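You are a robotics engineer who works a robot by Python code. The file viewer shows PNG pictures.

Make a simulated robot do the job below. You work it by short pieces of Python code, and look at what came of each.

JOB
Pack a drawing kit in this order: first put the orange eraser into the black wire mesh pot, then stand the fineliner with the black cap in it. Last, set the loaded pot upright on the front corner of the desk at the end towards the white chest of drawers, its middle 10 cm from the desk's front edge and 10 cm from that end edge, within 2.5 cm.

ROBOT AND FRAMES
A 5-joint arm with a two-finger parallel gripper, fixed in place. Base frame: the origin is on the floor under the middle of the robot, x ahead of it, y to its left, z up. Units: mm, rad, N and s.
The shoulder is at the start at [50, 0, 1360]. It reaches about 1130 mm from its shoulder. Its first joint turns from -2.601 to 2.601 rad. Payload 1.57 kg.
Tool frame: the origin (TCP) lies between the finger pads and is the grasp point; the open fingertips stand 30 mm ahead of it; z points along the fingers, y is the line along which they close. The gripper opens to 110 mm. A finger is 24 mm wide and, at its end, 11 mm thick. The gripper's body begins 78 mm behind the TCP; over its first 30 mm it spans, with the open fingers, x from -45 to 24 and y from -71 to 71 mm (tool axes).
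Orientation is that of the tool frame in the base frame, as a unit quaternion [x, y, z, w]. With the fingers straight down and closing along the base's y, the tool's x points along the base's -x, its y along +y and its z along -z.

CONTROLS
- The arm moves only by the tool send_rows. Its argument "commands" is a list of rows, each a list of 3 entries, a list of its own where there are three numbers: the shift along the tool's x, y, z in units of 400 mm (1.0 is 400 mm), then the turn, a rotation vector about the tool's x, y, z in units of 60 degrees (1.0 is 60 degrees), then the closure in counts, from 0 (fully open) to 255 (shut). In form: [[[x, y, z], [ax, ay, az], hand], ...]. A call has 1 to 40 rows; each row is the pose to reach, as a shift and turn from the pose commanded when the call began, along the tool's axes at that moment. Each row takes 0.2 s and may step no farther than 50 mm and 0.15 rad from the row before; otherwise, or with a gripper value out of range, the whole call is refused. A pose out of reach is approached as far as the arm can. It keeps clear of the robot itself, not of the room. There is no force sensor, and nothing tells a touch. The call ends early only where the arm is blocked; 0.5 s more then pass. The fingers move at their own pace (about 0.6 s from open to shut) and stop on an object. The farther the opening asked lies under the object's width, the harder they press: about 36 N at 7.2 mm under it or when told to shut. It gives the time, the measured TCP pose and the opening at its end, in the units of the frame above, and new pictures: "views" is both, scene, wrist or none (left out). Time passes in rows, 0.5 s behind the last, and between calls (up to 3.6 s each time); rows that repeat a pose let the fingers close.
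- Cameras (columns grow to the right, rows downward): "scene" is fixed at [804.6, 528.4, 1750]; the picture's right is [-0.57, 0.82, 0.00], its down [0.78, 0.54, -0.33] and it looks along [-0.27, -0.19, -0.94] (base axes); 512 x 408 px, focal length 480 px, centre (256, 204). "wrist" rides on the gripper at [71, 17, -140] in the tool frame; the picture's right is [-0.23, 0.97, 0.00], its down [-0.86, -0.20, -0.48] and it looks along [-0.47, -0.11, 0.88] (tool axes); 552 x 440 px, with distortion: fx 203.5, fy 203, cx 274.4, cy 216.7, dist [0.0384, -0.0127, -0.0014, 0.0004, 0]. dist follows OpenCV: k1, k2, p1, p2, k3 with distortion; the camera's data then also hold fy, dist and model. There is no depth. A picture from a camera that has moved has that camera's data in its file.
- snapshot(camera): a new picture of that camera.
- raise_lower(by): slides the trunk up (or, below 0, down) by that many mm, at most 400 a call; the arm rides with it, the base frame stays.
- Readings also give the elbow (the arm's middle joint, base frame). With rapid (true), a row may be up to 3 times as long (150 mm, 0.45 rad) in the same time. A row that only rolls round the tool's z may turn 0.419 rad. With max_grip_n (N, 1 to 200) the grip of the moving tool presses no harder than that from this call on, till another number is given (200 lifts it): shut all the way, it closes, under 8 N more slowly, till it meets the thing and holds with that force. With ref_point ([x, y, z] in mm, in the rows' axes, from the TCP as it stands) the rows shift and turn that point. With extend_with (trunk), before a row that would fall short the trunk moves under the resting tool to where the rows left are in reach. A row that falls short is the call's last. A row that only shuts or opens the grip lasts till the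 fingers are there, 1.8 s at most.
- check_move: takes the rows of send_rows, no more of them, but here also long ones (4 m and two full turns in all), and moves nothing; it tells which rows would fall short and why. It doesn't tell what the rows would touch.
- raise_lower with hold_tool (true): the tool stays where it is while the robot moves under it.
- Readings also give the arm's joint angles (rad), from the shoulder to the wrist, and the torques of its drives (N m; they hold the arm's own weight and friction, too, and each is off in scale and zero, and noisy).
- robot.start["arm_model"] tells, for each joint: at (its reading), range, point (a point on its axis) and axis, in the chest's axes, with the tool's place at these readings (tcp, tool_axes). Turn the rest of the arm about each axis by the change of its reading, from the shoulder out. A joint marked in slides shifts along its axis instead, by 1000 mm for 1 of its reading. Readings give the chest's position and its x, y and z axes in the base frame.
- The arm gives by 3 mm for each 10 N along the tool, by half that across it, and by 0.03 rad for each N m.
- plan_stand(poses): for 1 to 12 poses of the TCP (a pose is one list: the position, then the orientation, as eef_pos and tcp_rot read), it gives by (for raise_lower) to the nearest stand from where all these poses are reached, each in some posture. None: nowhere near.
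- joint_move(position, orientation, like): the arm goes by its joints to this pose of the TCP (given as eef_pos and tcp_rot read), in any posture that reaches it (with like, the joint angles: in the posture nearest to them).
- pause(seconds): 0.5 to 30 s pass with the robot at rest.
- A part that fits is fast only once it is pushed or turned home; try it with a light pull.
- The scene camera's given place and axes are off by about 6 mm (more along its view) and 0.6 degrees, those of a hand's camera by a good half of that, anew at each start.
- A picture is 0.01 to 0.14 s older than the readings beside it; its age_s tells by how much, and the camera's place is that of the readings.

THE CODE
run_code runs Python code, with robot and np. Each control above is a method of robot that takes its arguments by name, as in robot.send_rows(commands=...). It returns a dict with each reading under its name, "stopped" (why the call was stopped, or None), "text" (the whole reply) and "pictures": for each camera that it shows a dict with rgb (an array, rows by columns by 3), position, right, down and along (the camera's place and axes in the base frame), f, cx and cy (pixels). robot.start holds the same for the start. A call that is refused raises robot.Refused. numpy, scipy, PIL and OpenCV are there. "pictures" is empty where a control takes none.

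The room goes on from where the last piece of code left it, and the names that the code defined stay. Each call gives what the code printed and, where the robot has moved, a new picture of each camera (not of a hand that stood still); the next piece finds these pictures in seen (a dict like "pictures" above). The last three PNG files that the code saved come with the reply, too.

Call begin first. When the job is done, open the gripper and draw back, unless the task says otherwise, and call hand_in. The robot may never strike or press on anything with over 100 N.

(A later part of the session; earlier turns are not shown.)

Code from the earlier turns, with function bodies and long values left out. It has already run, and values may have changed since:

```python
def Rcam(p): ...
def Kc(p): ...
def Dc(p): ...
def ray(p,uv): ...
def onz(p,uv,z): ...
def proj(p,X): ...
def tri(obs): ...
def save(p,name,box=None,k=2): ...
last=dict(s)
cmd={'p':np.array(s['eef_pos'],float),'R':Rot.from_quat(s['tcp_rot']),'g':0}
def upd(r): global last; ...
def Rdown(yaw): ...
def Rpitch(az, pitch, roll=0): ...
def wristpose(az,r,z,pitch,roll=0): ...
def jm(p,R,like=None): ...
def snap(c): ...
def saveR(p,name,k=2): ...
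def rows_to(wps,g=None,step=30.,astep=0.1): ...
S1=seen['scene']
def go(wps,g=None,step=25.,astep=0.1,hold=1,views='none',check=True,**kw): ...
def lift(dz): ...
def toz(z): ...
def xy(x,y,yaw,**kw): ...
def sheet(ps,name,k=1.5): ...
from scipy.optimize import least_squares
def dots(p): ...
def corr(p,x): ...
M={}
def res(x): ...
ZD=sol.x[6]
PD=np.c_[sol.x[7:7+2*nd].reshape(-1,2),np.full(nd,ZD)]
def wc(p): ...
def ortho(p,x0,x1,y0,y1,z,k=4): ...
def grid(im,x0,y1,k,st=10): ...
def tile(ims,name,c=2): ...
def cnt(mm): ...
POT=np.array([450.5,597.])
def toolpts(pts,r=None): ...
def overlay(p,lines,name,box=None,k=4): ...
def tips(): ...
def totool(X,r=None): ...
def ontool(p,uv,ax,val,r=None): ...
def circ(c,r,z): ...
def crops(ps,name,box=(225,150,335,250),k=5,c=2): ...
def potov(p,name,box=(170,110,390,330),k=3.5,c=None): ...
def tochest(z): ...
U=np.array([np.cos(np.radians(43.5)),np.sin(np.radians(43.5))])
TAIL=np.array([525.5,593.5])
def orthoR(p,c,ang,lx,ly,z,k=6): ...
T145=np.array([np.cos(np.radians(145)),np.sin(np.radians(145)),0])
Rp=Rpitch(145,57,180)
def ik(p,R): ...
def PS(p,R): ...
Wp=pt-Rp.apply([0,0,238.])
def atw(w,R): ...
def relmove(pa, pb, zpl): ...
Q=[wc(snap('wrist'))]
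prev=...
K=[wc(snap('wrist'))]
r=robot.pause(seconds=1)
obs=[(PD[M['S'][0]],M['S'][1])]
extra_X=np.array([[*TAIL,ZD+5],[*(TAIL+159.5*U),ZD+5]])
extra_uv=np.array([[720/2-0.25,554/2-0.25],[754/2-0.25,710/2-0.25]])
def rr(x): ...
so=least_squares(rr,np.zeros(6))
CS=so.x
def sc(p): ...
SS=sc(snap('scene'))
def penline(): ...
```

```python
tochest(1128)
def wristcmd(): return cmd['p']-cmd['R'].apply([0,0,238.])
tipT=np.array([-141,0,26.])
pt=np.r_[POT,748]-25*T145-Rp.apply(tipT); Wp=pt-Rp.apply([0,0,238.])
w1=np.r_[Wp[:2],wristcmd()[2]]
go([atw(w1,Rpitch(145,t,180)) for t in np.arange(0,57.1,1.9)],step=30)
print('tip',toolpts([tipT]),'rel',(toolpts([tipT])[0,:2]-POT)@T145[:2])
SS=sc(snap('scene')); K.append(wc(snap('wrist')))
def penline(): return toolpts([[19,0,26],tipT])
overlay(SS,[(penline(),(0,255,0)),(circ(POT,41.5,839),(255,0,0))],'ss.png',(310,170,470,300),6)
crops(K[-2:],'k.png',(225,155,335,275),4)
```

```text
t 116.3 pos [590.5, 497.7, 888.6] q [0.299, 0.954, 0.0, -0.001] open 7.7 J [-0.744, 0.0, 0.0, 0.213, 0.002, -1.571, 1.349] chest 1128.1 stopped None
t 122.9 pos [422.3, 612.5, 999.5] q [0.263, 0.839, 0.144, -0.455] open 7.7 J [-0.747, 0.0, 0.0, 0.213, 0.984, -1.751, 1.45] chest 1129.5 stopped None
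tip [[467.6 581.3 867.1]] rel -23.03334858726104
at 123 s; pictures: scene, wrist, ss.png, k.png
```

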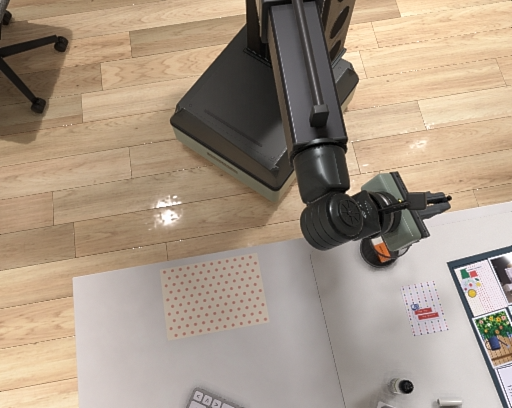

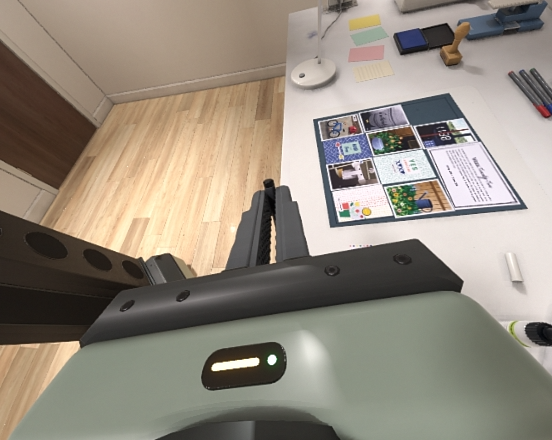

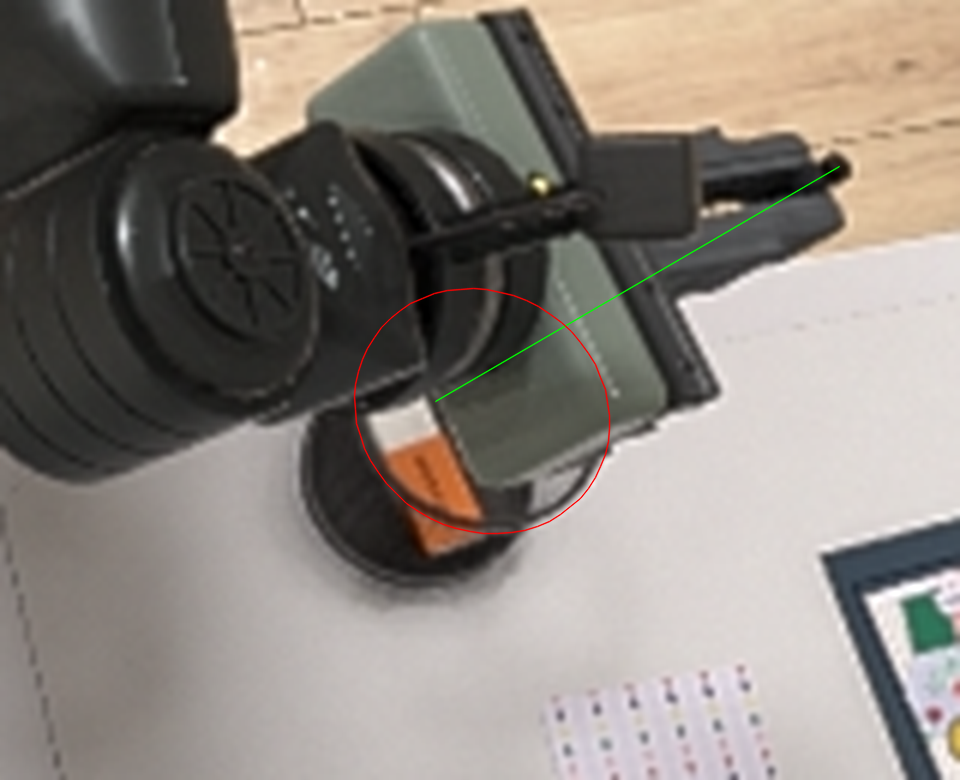

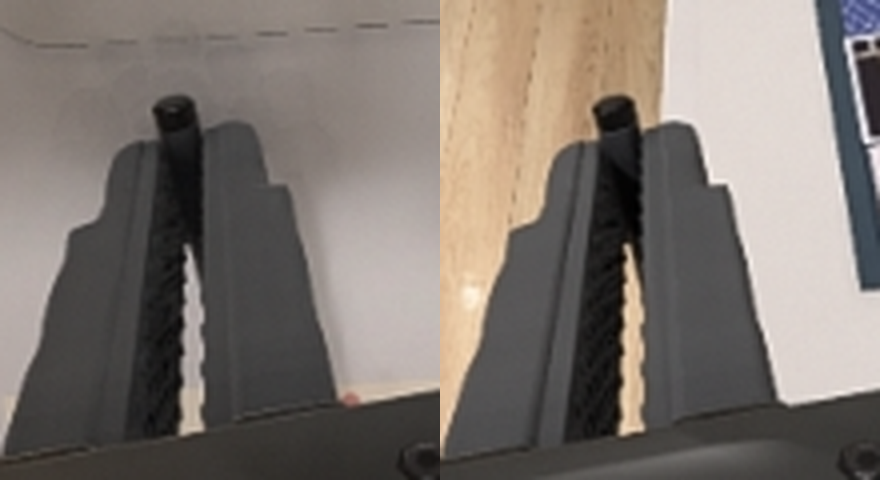

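```python
def tipnow():
    t=toolpts([tipT])[0]; d=t[:2]-POT; return np.array([d@T145[:2],d@np.array([T145[1],-T145[0]]),t[2]])
def shift(du,dv=0,step=5):
    return go([(cmd['p']+du*T145+dv*np.array([T145[1],-T145[0],0]),cmd['R'])],step=step)
shift(20,1); print(tipnow())
lift(818-tipnow()[2]); print(tipnow())
shift(-28-tipnow()[0],-tipnow()[1]); print(tipnow())
r=lift(775-tipnow()[2]); print(tipnow(),r['joint torques'])
SS=sc(snap('scene')); K.append(wc(snap('wrist')))
overlay(SS,[(penline(),(0,255,0)),(circ(POT,41.5,839),(255,0,0))],'ss.png',(310,170,470,300),6)
crops(K[-2:],'k.png',(225,155,335,275),4)
```

```text
t 124.2 pos [409.0, 625.1, 999.5] q [0.262, 0.839, 0.143, -0.455] open 7.7 J [-0.775, 0.0, 0.0, 0.211, 0.988, -1.728, 1.466] chest 1129.4 stopped None
[ -4.9  -0.3 867.1]
t 125.4 pos [407.4, 625.8, 949.4] q [0.263, 0.838, 0.145, -0.456] open 7.7 J [-0.775, 0.0, 0.0, 0.209, 0.991, -1.728, 1.466] chest 1077.8 stopped None
[ -2.8  -0.7 816.8]
t 127.0 pos [428.4, 610.9, 950.0] q [0.263, 0.838, 0.145, -0.456] open 7.7 J [-0.742, 0.0, 0.0, 0.215, 0.986, -1.756, 1.447] chest 1077.7 stopped None
[-28.5  -0.8 817.4]
t 128.1 pos [428.1, 611.3, 907.4] q [0.262, 0.838, 0.144, -0.456] open 7.7 J [-0.742, 0.0, 0.0, 0.215, 0.986, -1.756, 1.447] chest 1036.2 stopped None
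[-28.1  -0.6 774.8] [-0.4, 0.24, -0.01, 0.07, 0.93, -0.02, -0.03]
at 128 s; pictures: scene, wrist, ss.png, k.png
```

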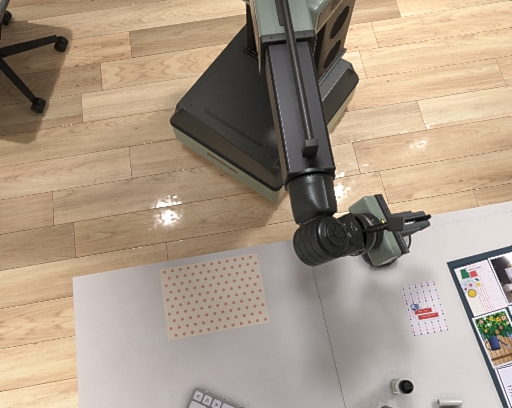

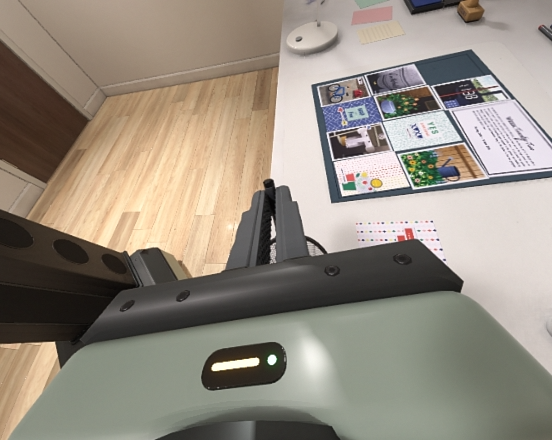

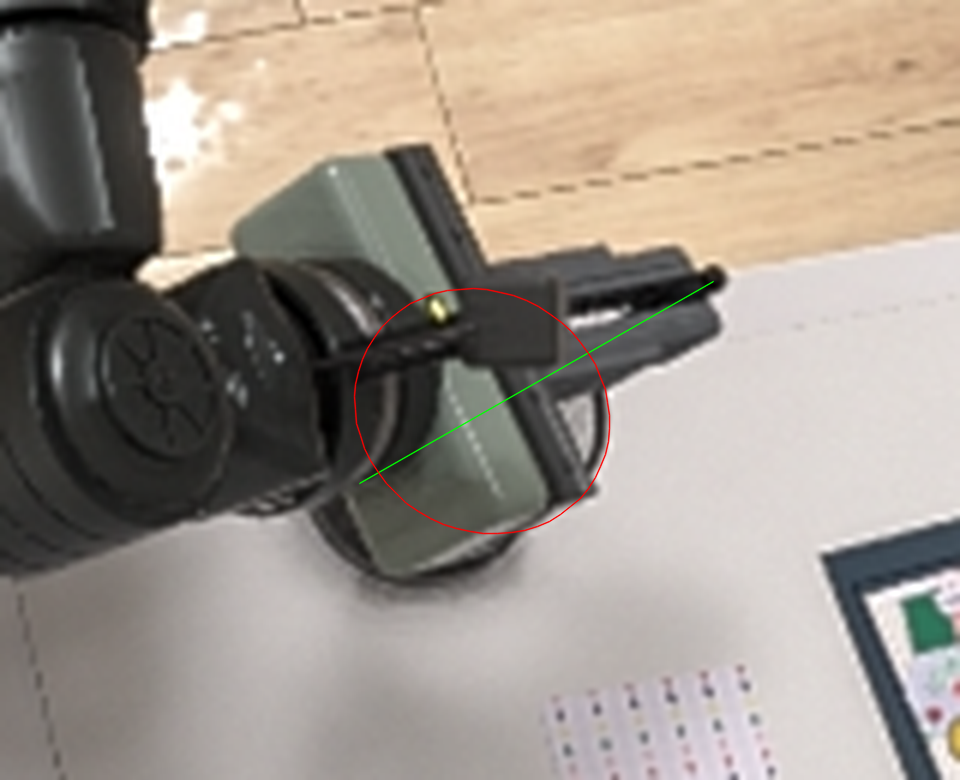

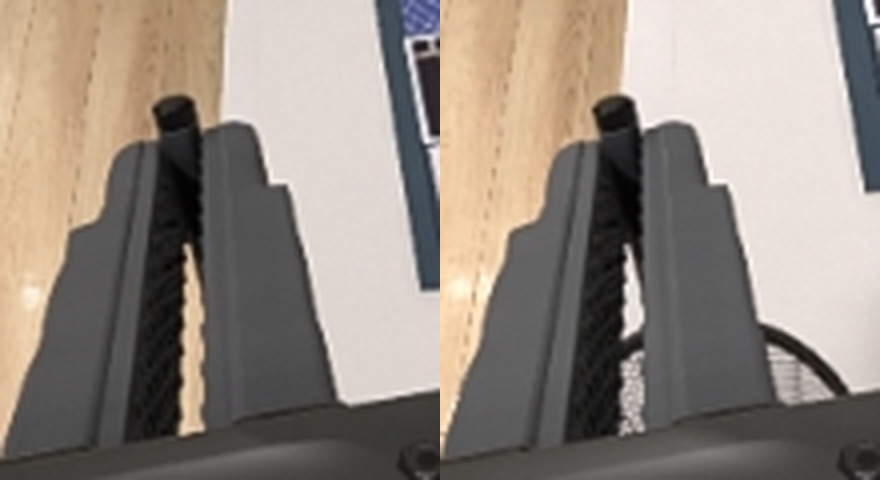

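```python
r=lift(-17); print(tipnow(),r['joint torques']); K.append(wc(snap('wrist')))
r=lift(749-tipnow()[2]); print(tipnow(),r['joint torques']); K.append(wc(snap('wrist')))
SS=sc(snap('scene'))
overlay(SS,[(penline(),(0,255,0)),(circ(POT,41.5,839),(255,0,0))],'ss.png',(310,170,470,300),6)
overlay(K[-1],[(penline(),(0,255,0)),(circ(POT,41.5,839),(255,0,0))],'k1.png',(200,150,360,290),5)
crops(K[-2:],'k.png',(225,155,335,275),4)
```

```text
t 129.0 pos [428.0, 611.5, 891.3] q [0.262, 0.838, 0.145, -0.457] open 7.7 J [-0.742, 0.0, 0.0, 0.215, 0.986, -1.756, 1.449] chest 1018.7 stopped None
[-27.6  -0.4 758.6] [0.06, 0.22, 0.0, -0.29, 0.93, -0.08, 0.0]
t 129.7 pos [429.0, 613.0, 880.9] q [0.263, 0.839, 0.144, -0.455] open 7.7 J [-0.742, 0.0, 0.0, 0.215, 0.983, -1.754, 1.447] chest 1012.4 stopped None
[-28.2   1.2 748.5] [-0.4, 0.23, -0.01, -0.16, 0.94, -0.03, 0.0]
at 130 s; pictures: scene, wrist, ss.png, k1.png, k.png
```

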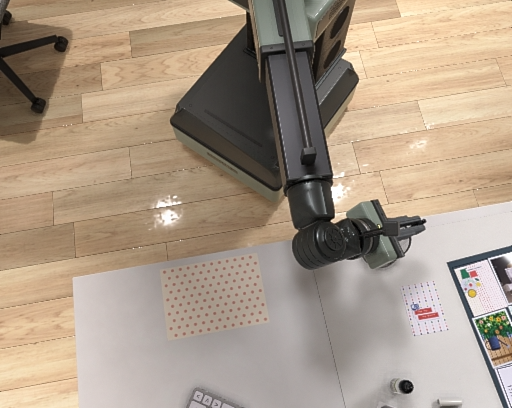

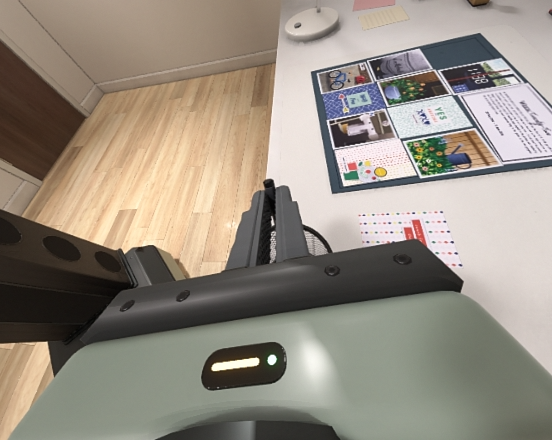

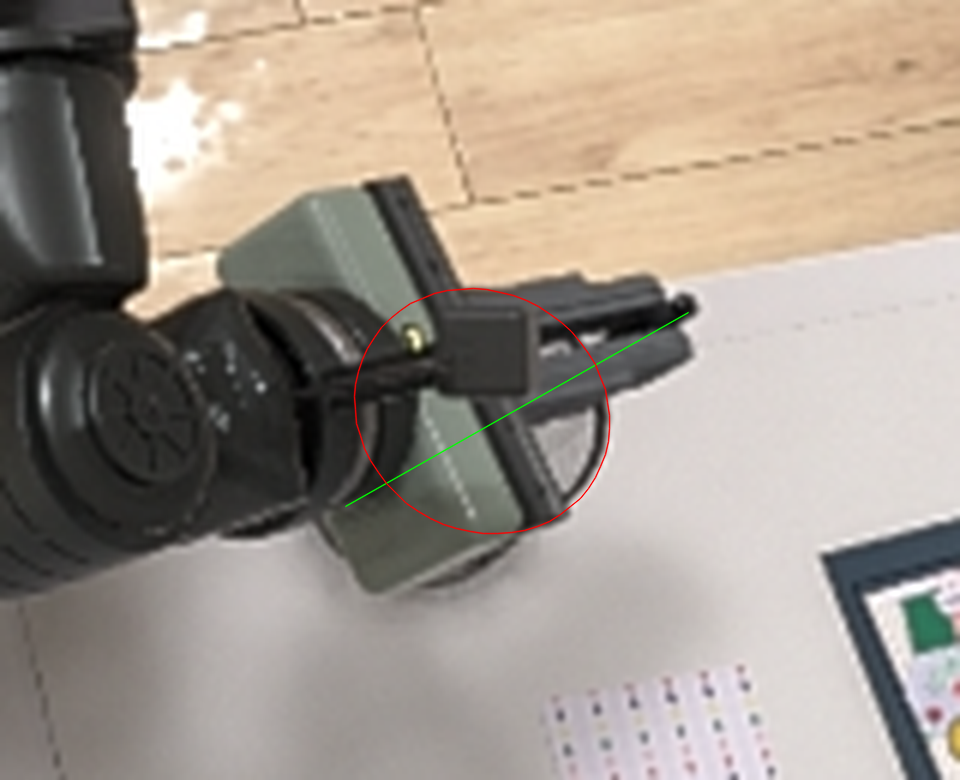

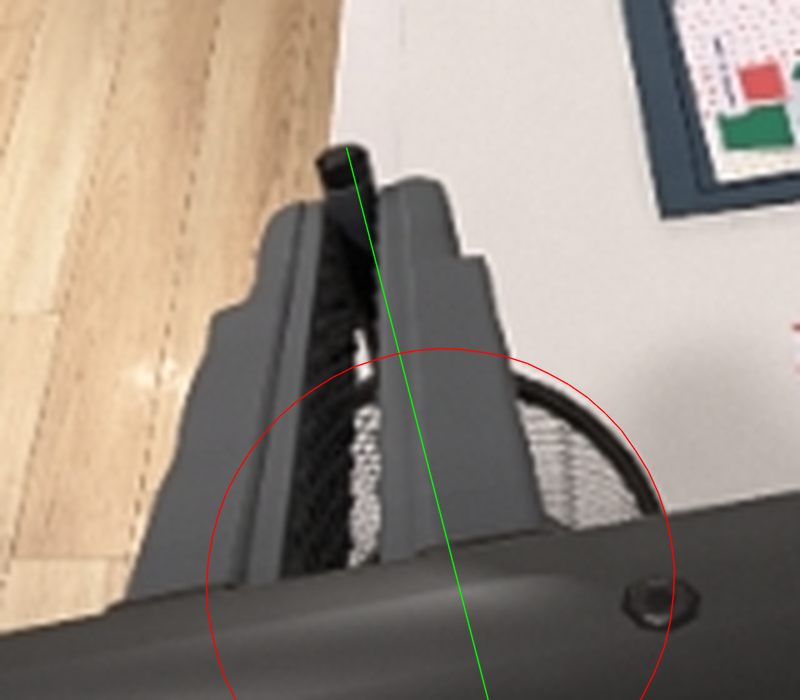

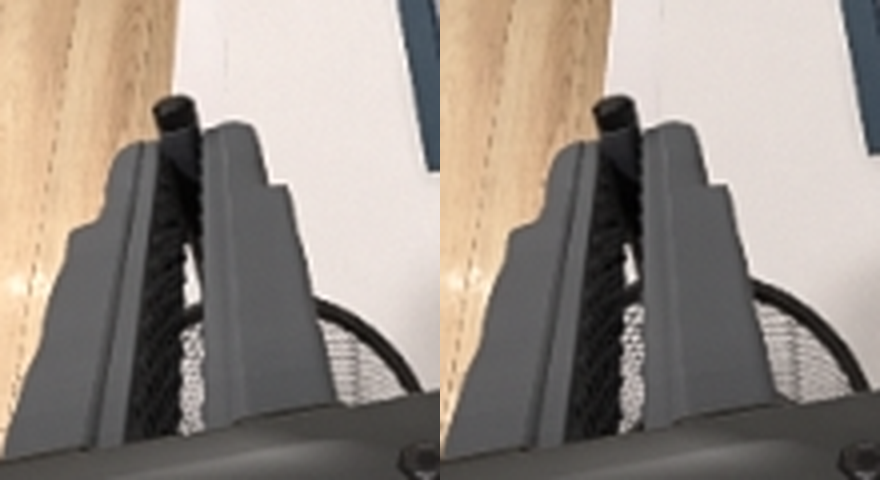

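```python
lift(-1.5)
go([(cmd['p'],cmd['R'])],g=cnt(30),hold=6)
r=robot.pause(seconds=1); upd(r)
K.append(wc(snap('wrist')))
overlay(K[-1],[],'k1.png',(200,150,360,290),5)
save(snap('scene'),'ss.png',(310,170,470,300),6)
```

```text
t 130.2 pos [428.2, 611.9, 879.4] q [0.262, 0.838, 0.144, -0.456] open 7.7 J [-0.742, 0.0, 0.0, 0.216, 0.986, -1.756, 1.447] chest 1007.5 stopped None
t 132.0 pos [428.1, 611.9, 879.5] q [0.262, 0.838, 0.144, -0.455] open 29.7 J [-0.742, 0.0, 0.0, 0.216, 0.986, -1.756, 1.447] chest 1007.7 stopped None
t 133.0 pos [428.1, 611.9, 879.5] q [0.262, 0.838, 0.144, -0.455] open 29.7 J [-0.742, 0.0, 0.0, 0.216, 0.986, -1.756, 1.447] chest 1007.7 stopped None
at 133 s; pictures: scene, wrist, k1.png, ss.png
```

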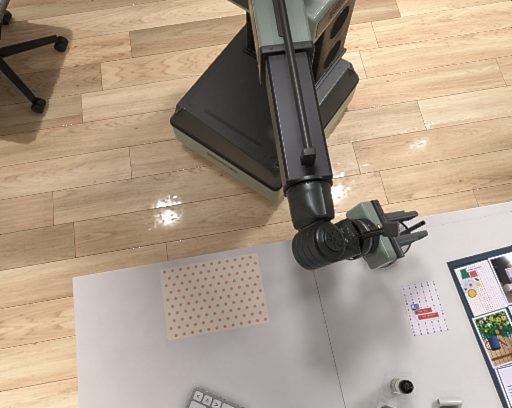

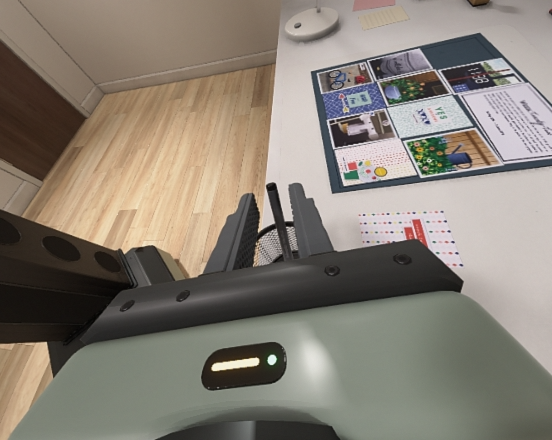

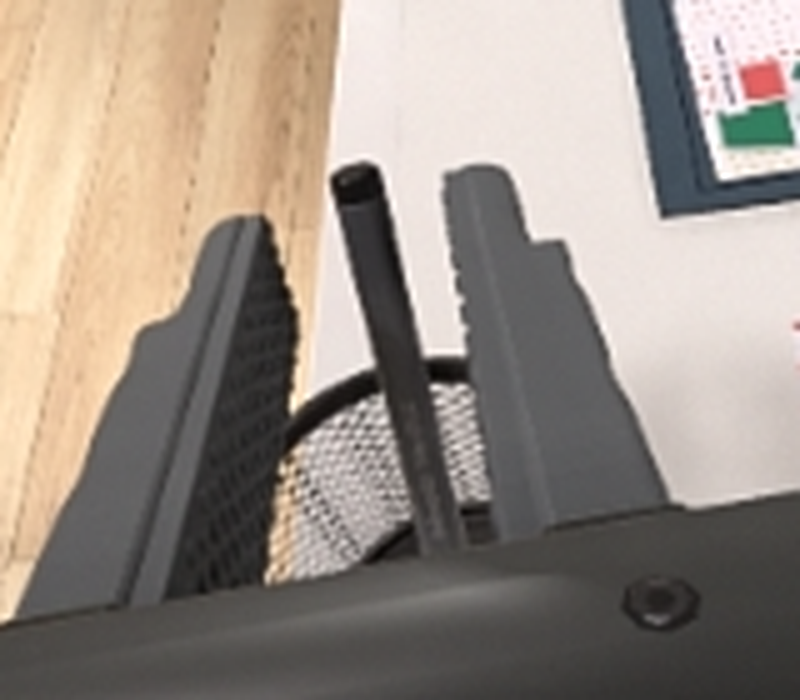

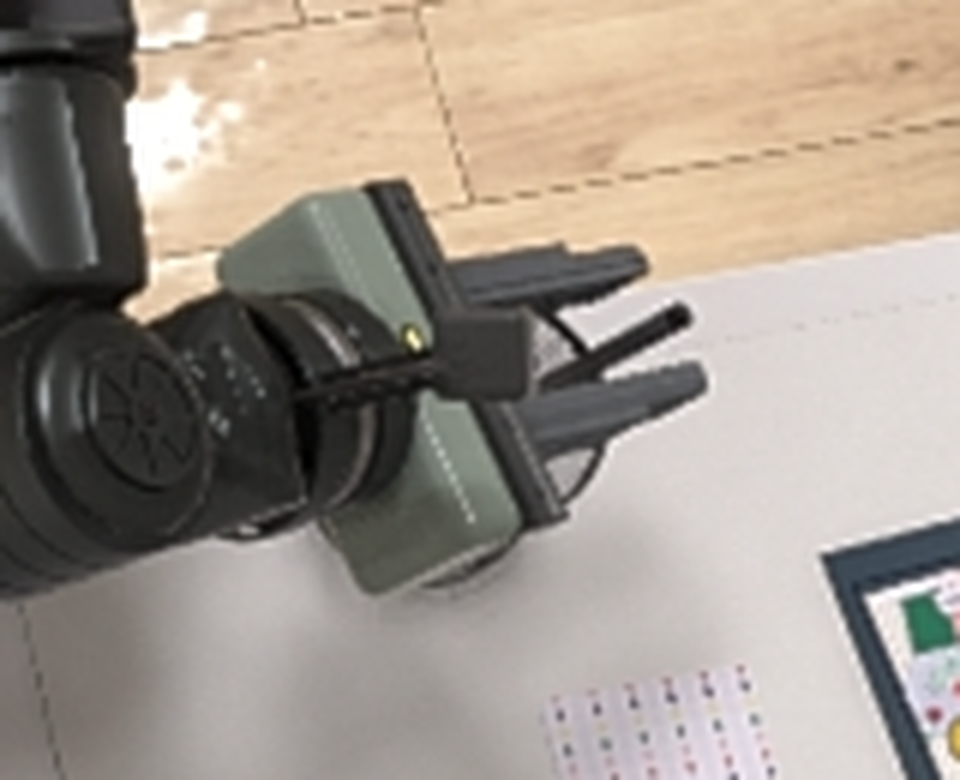

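```python
tochest(1190)
w1=wristcmd()
go([atw(w1,Rpitch(145,t,180)) for t in np.arange(54,-0.1,-3)],step=30,g=0)
N0=wc(snap('wrist'))
xy(850,260,-35); N1=wc(snap('wrist'))
xy(870,170,45); N2=wc(snap('wrist'))
xy(850,250,135); N3=wc(snap('wrist'))
sheet([N0,N1,N2,N3],'n.png')
```

```text
t 135.6 pos [428.0, 611.2, 1060.9] q [0.261, 0.838, 0.144, -0.457] open 29.7 J [-0.742, 0.0, 0.0, 0.215, 0.99, -1.756, 1.447] chest 1189.6 stopped None
t 139.8 pos [590.8, 496.2, 953.1] q [0.298, 0.955, -0.001, -0.002] open 110.0 J [-0.742, 0.0, 0.0, 0.215, 0.002, -1.576, 1.349] chest 1190.6 stopped None
t 143.2 pos [847.6, 257.7, 952.2] q [0.298, 0.955, -0.001, -0.002] open 110.0 J [-0.312, 0.0, 0.0, 0.319, 0.0, -1.576, 0.92] chest 1190.6 stopped None
t 146.4 pos [867.3, 169.3, 952.7] q [-0.384, 0.923, -0.001, -0.001] open 110.0 J [-0.204, 0.0, 0.0, 0.314, -0.002, -1.571, -0.585] chest 1190.6 stopped None
t 150.0 pos [847.0, 248.9, 953.6] q [0.924, -0.382, 0.001, -0.001] open 110.0 J [-0.302, 0.0, 0.0, 0.314, 0.0, -1.569, -2.056] chest 1190.6 stopped None
at 150 s; pictures: scene, wrist, n.png
```

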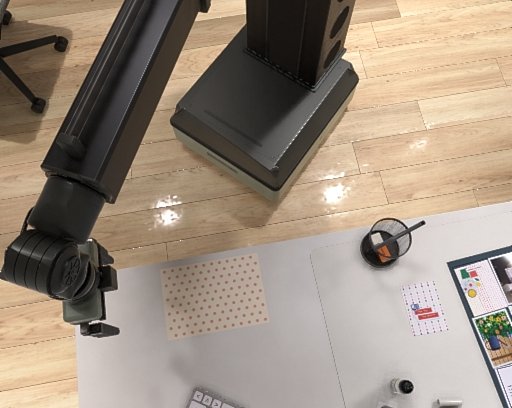

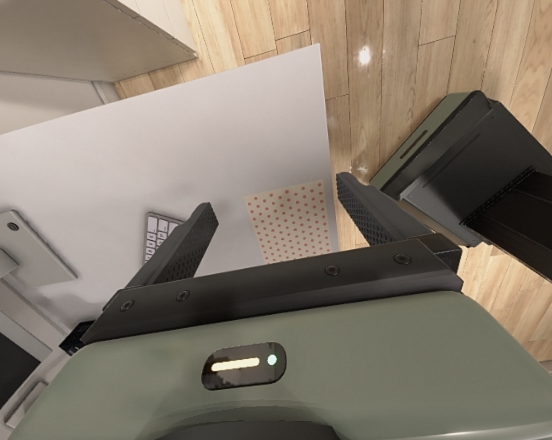

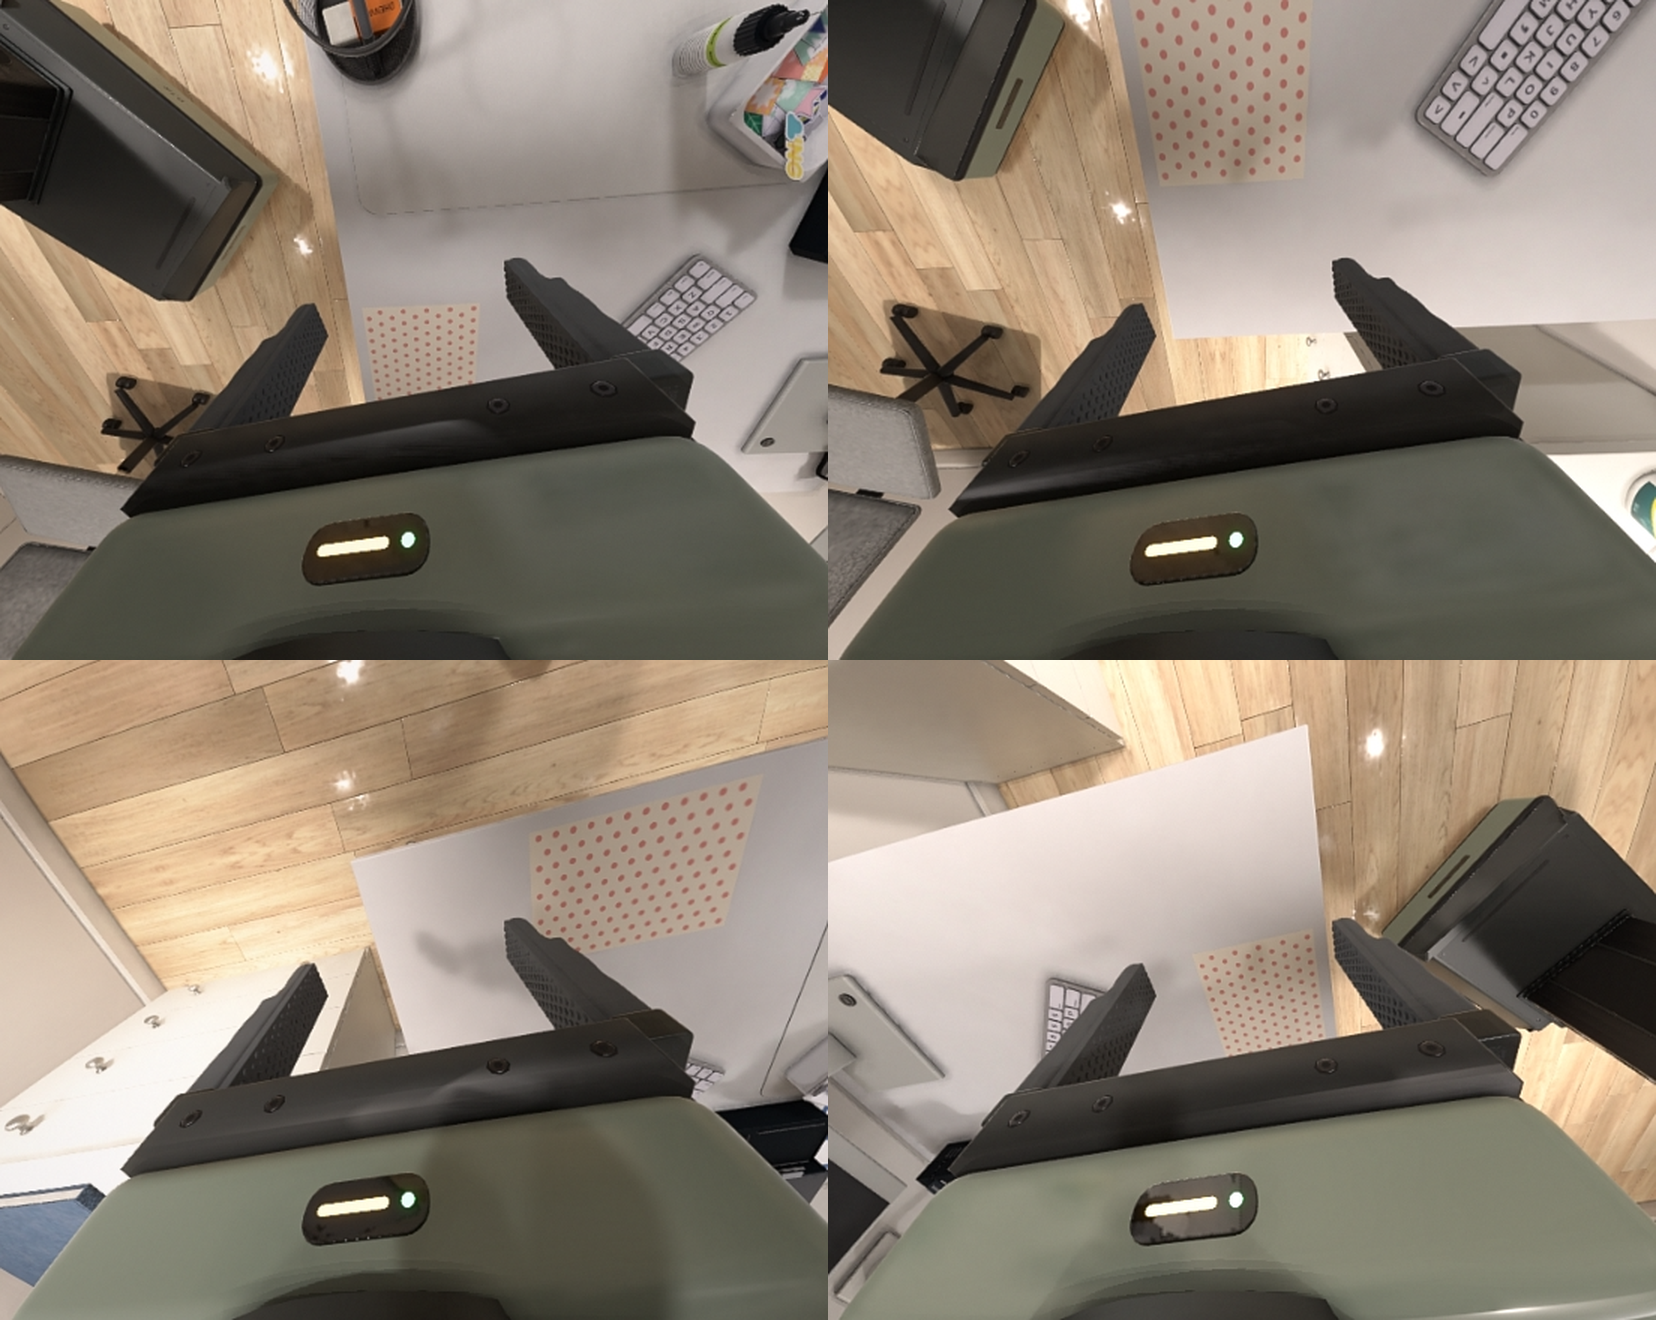

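```python
C0=np.array([868.,101.])
tile([orthoR(p,C0,45,(-30,240),(-30,240),ZD,2) for p in [N1,N2,N3,sc(S1)]],'n.png')
xy(700,400,45)
xy(POT[0]-25,POT[1]+18,-35)
N4=wc(snap('wrist'))
overlay(N4,[(circ(POT,41.5,839),(255,0,0)),(circ(POT,41.5,ZD+3),(255,255,0))],'n4.png',(190,100,370,280),5);
```

```text
t 153.9 pos [697.4, 399.2, 952.6] q [-0.381, 0.924, -0.001, 0.0] open 110.0 J [-0.553, 0.0, 0.0, 0.241, -0.002, -1.569, -0.23] chest 1190.6 stopped None
t 157.3 pos [422.1, 613.8, 954.3] q [0.301, 0.954, 0.0, 0.0] open 110.0 J [-1.028, 0.0, 0.0, 0.197, -0.002, -1.571, 1.641] chest 1190.7 stopped None
at 157 s; pictures: scene, wrist, n.png, n4.png
```

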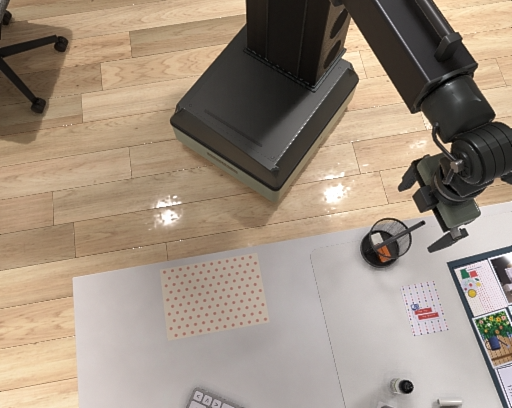

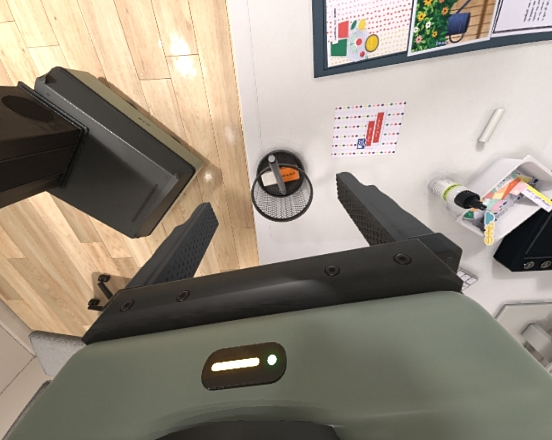

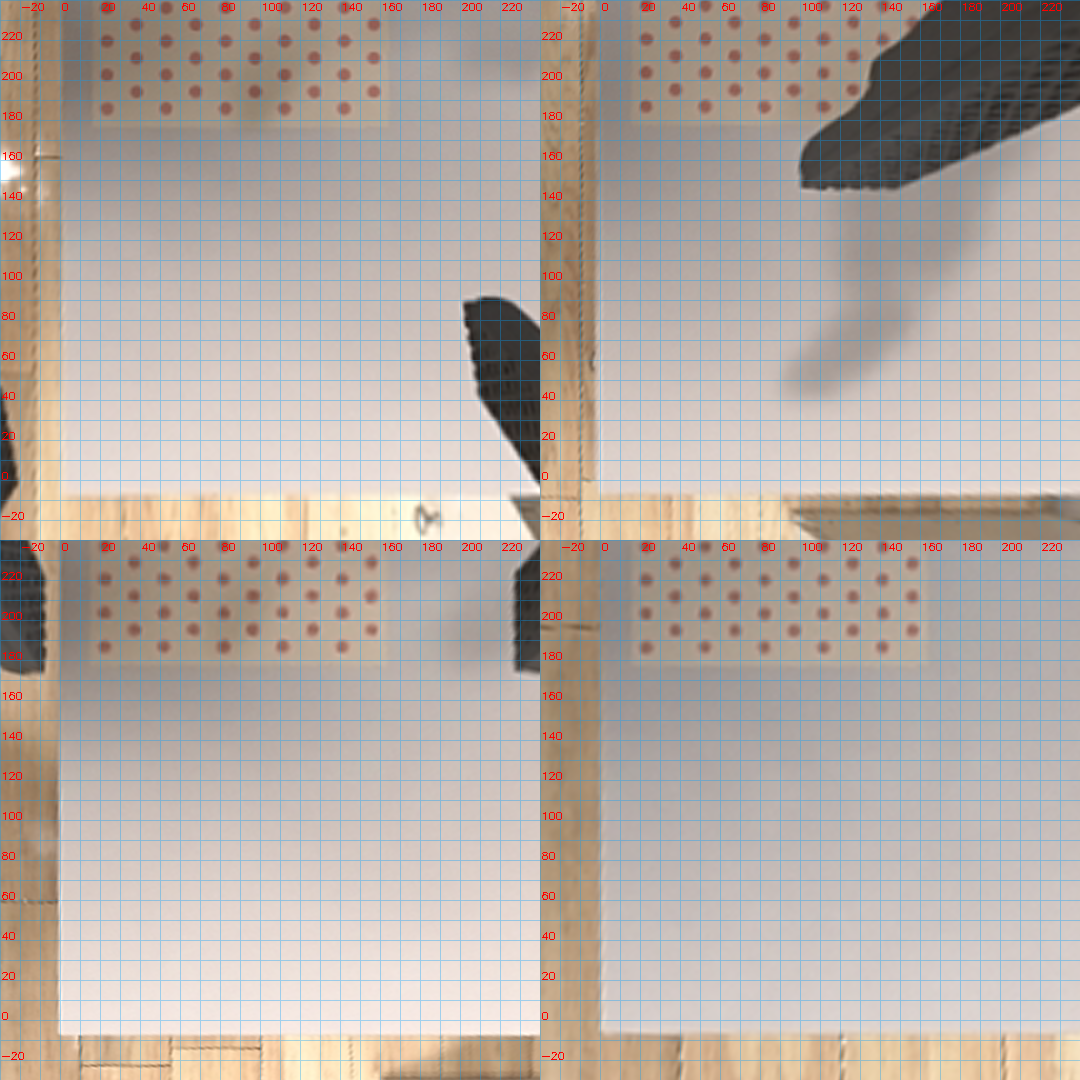

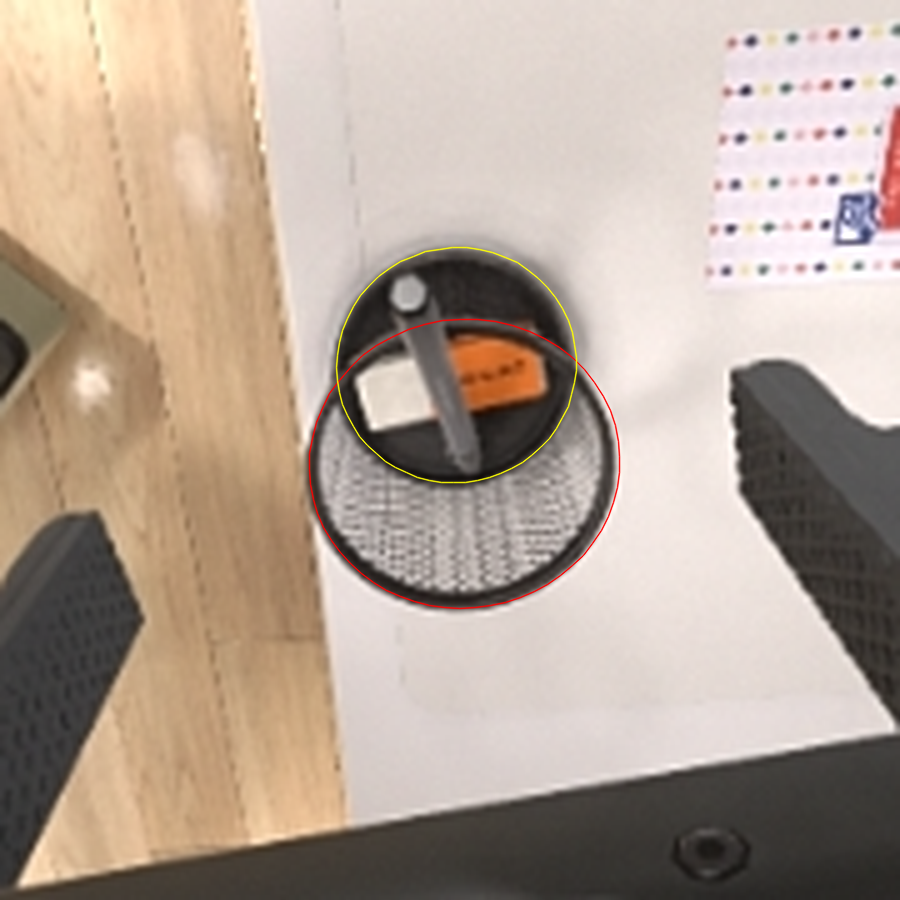

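```python
TARGET=np.array([872.9,237.5])
POT=np.array([450.2,596.5])
off=cmd['p'][:2]-np.array(last['eef_pos'][:2]); print(off)
xy(POT[0]+2,POT[1]+1,-35,hold=2)
toz(885)
O1=wc(snap('wrist'))
def potov2(p,name,box=(170,110,390,310),k=4):
    overlay(p,tips()+[(circ(POT,41.5,838),(255,0,0)),(circ(POT,41.5,ZD+3),(255,255,0))],name,box,k)
potov2(O1,'o1.png')
print(totool(np.r_[POT,838]))
```

```text
[3.4 1.2]
t 158.4 pos [447.6, 594.1, 952.7] q [0.301, 0.954, 0.0, 0.0] open 110.0 J [-0.981, 0.0, 0.0, 0.197, -0.002, -1.571, 1.593] chest 1190.7 stopped None
t 159.7 pos [448.7, 595.6, 886.3] q [0.302, 0.953, -0.001, 0.001] open 110.0 J [-0.983, 0.0, 0.0, 0.197, -0.002, -1.571, 1.593] chest 1123.0 stopped None
[-0.6  1.7 48.3]
at 160 s; pictures: scene, wrist, o1.png
```

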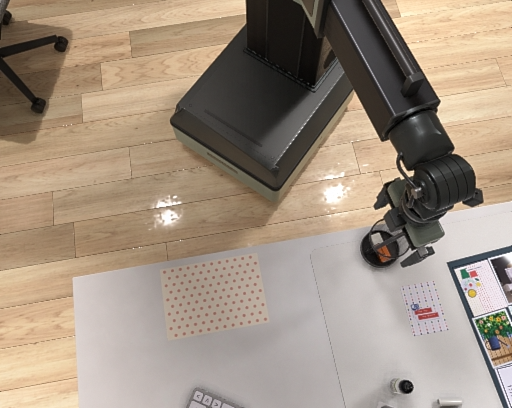

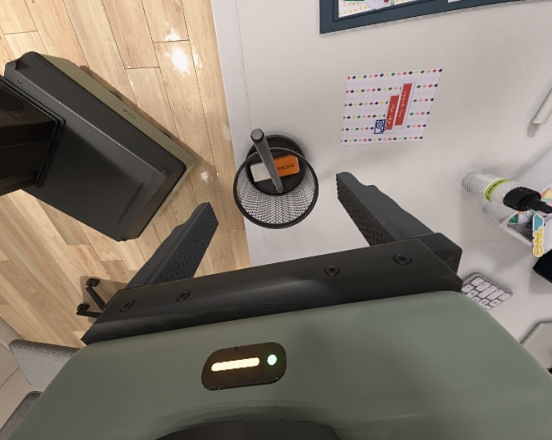

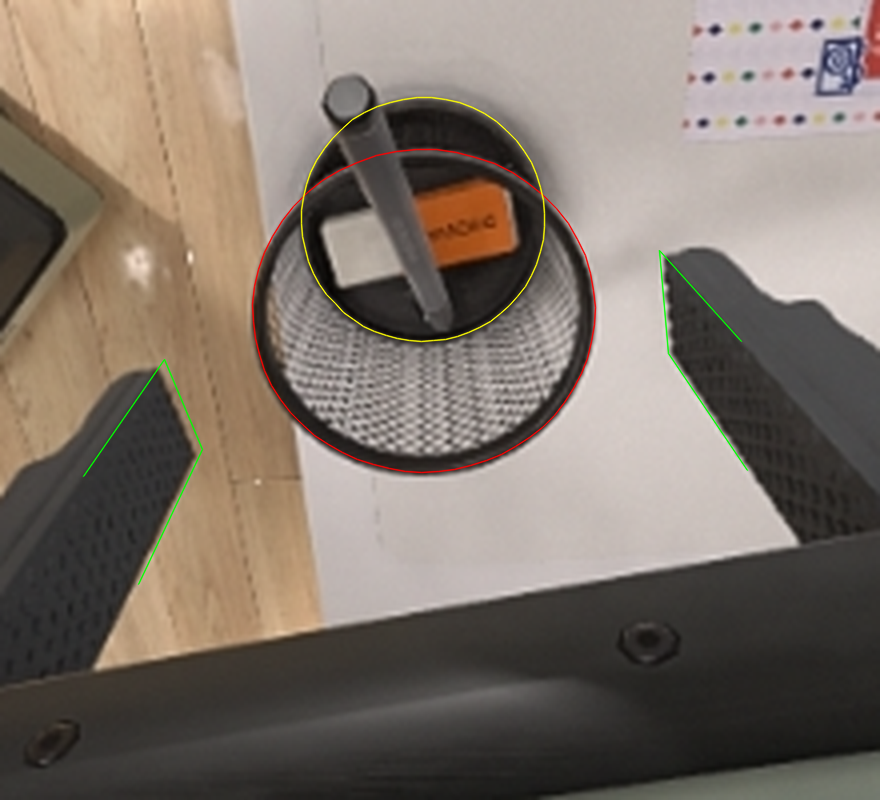

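```python
go([(cmd['p']+[1.9,1.0,0],cmd['R'])])
toz(824)
O2=wc(snap('wrist'))
r=go([(cmd['p'],cmd['R'])],g=255,hold=7,max_grip_n=18); print(r['joint torques'],r['trunk travel left (down, up)'])
GZ=-r['trunk travel left (down, up)'][0]; rG=r
O3=wc(snap('wrist'))
r=lift(12); print(r['joint torques'])
O4=wc(snap('wrist'))
r=robot.pause(seconds=1); upd(r)
O5=wc(snap('wrist'))
crops([O2,O3,O4,O5],'o.png',(180,110,380,290),3)
```

```text
t 160.2 pos [450.6, 596.7, 884.4] q [0.302, 0.953, -0.001, 0.001] open 110.0 J [-0.981, 0.0, 0.0, 0.199, -0.002, -1.571, 1.593] chest 1123.0 stopped None
t 161.5 pos [449.2, 598.0, 824.6] q [0.302, 0.953, -0.001, 0.001] open 110.0 J [-0.981, 0.0, 0.0, 0.199, -0.002, -1.571, 1.593] chest 1062.9 stopped None
t 164.7 pos [449.2, 598.0, 824.7] q [0.301, 0.954, -0.001, 0.0] open 79.8 J [-0.981, 0.0, 0.0, 0.199, -0.002, -1.571, 1.593] chest 1062.9 stopped None
[0.01, 0.26, 0.0, -0.01, 0.03, 0.05, 0.01] [-558.0, 412.0]
t 165.4 pos [451.4, 595.8, 837.3] q [0.301, 0.954, -0.001, 0.0] open 79.8 J [-0.979, 0.0, 0.0, 0.199, -0.002, -1.571, 1.592] chest 1075.4 stopped None
[-0.09, 0.25, 0.02, 0.28, -0.04, 0.01, 0.03]
t 166.4 pos [451.4, 595.9, 836.8] q [0.301, 0.954, -0.001, 0.0] open 79.8 J [-0.981, 0.0, 0.0, 0.199, -0.002, -1.571, 1.592] chest 1074.9 stopped None
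at 166 s; pictures: scene, wrist, o.png
```

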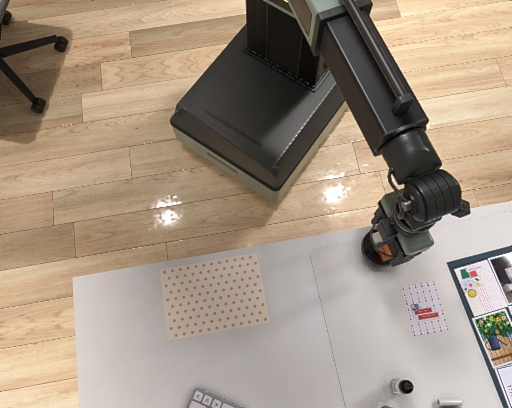

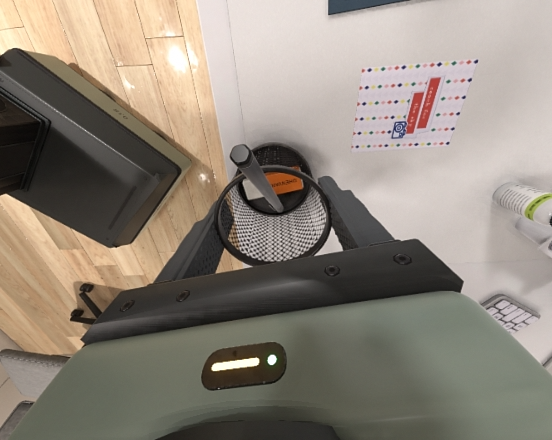

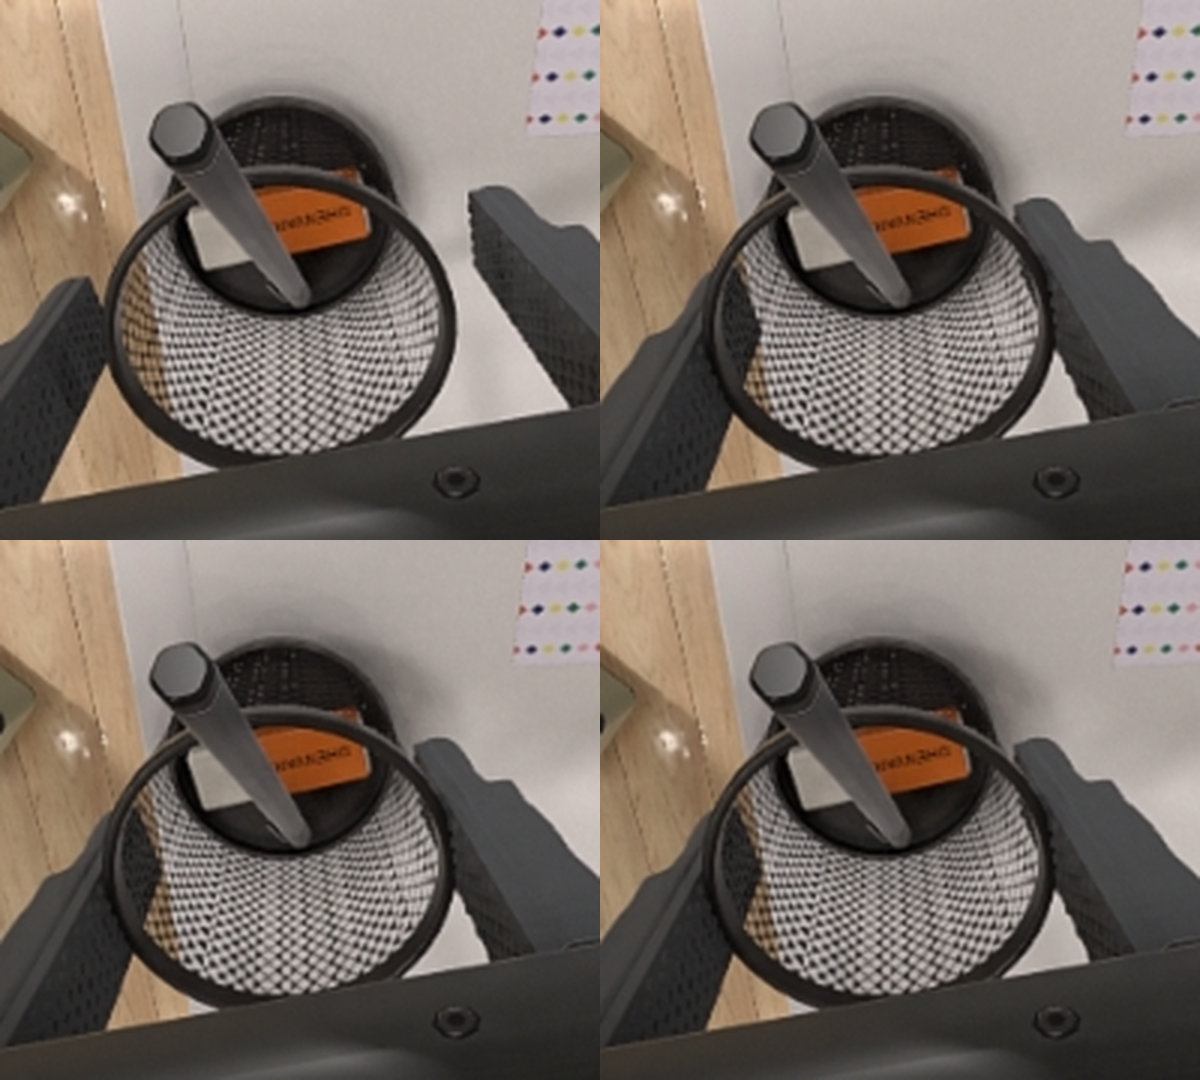

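```python
lift(4)
xy(560,555,-35,step=8); O6=wc(snap('wrist'))
assert last['opening']>75
xy(720,395,-35,step=10); O7=wc(snap('wrist'))
assert last['opening']>75
xy(TARGET[0]+2,TARGET[1]+1.5,-35,step=10,hold=2); O8=wc(snap('wrist'))
crops([O5,O6,O7,O8],'o.png',(180,110,380,290),3)
print(np.array(last['eef_pos'][:2])-TARGET)
```

```text
t 167.0 pos [450.2, 596.9, 841.4] q [0.301, 0.954, -0.001, 0.0] open 79.8 J [-0.981, 0.0, 0.0, 0.199, -0.002, -1.571, 1.592] chest 1078.5 stopped None
t 170.4 pos [556.8, 552.7, 841.1] q [0.301, 0.954, -0.001, 0.0] open 79.8 J [-0.829, 0.0, 0.0, 0.23, -0.002, -1.571, 1.44] chest 1078.7 stopped None
t 175.7 pos [716.3, 393.7, 842.0] q [0.301, 0.954, 0.0, 0.0] open 79.8 J [-0.534, 0.0, 0.0, 0.255, -0.002, -1.571, 1.147] chest 1078.7 stopped None
t 180.6 pos [871.9, 236.6, 841.7] q [0.301, 0.954, 0.0, 0.0] open 79.8 J [-0.281, 0.0, 0.0, 0.335, -0.002, -1.569, 0.894] chest 1078.7 stopped None
[-1.  -0.9]
at 181 s; pictures: scene, wrist, o.png
```

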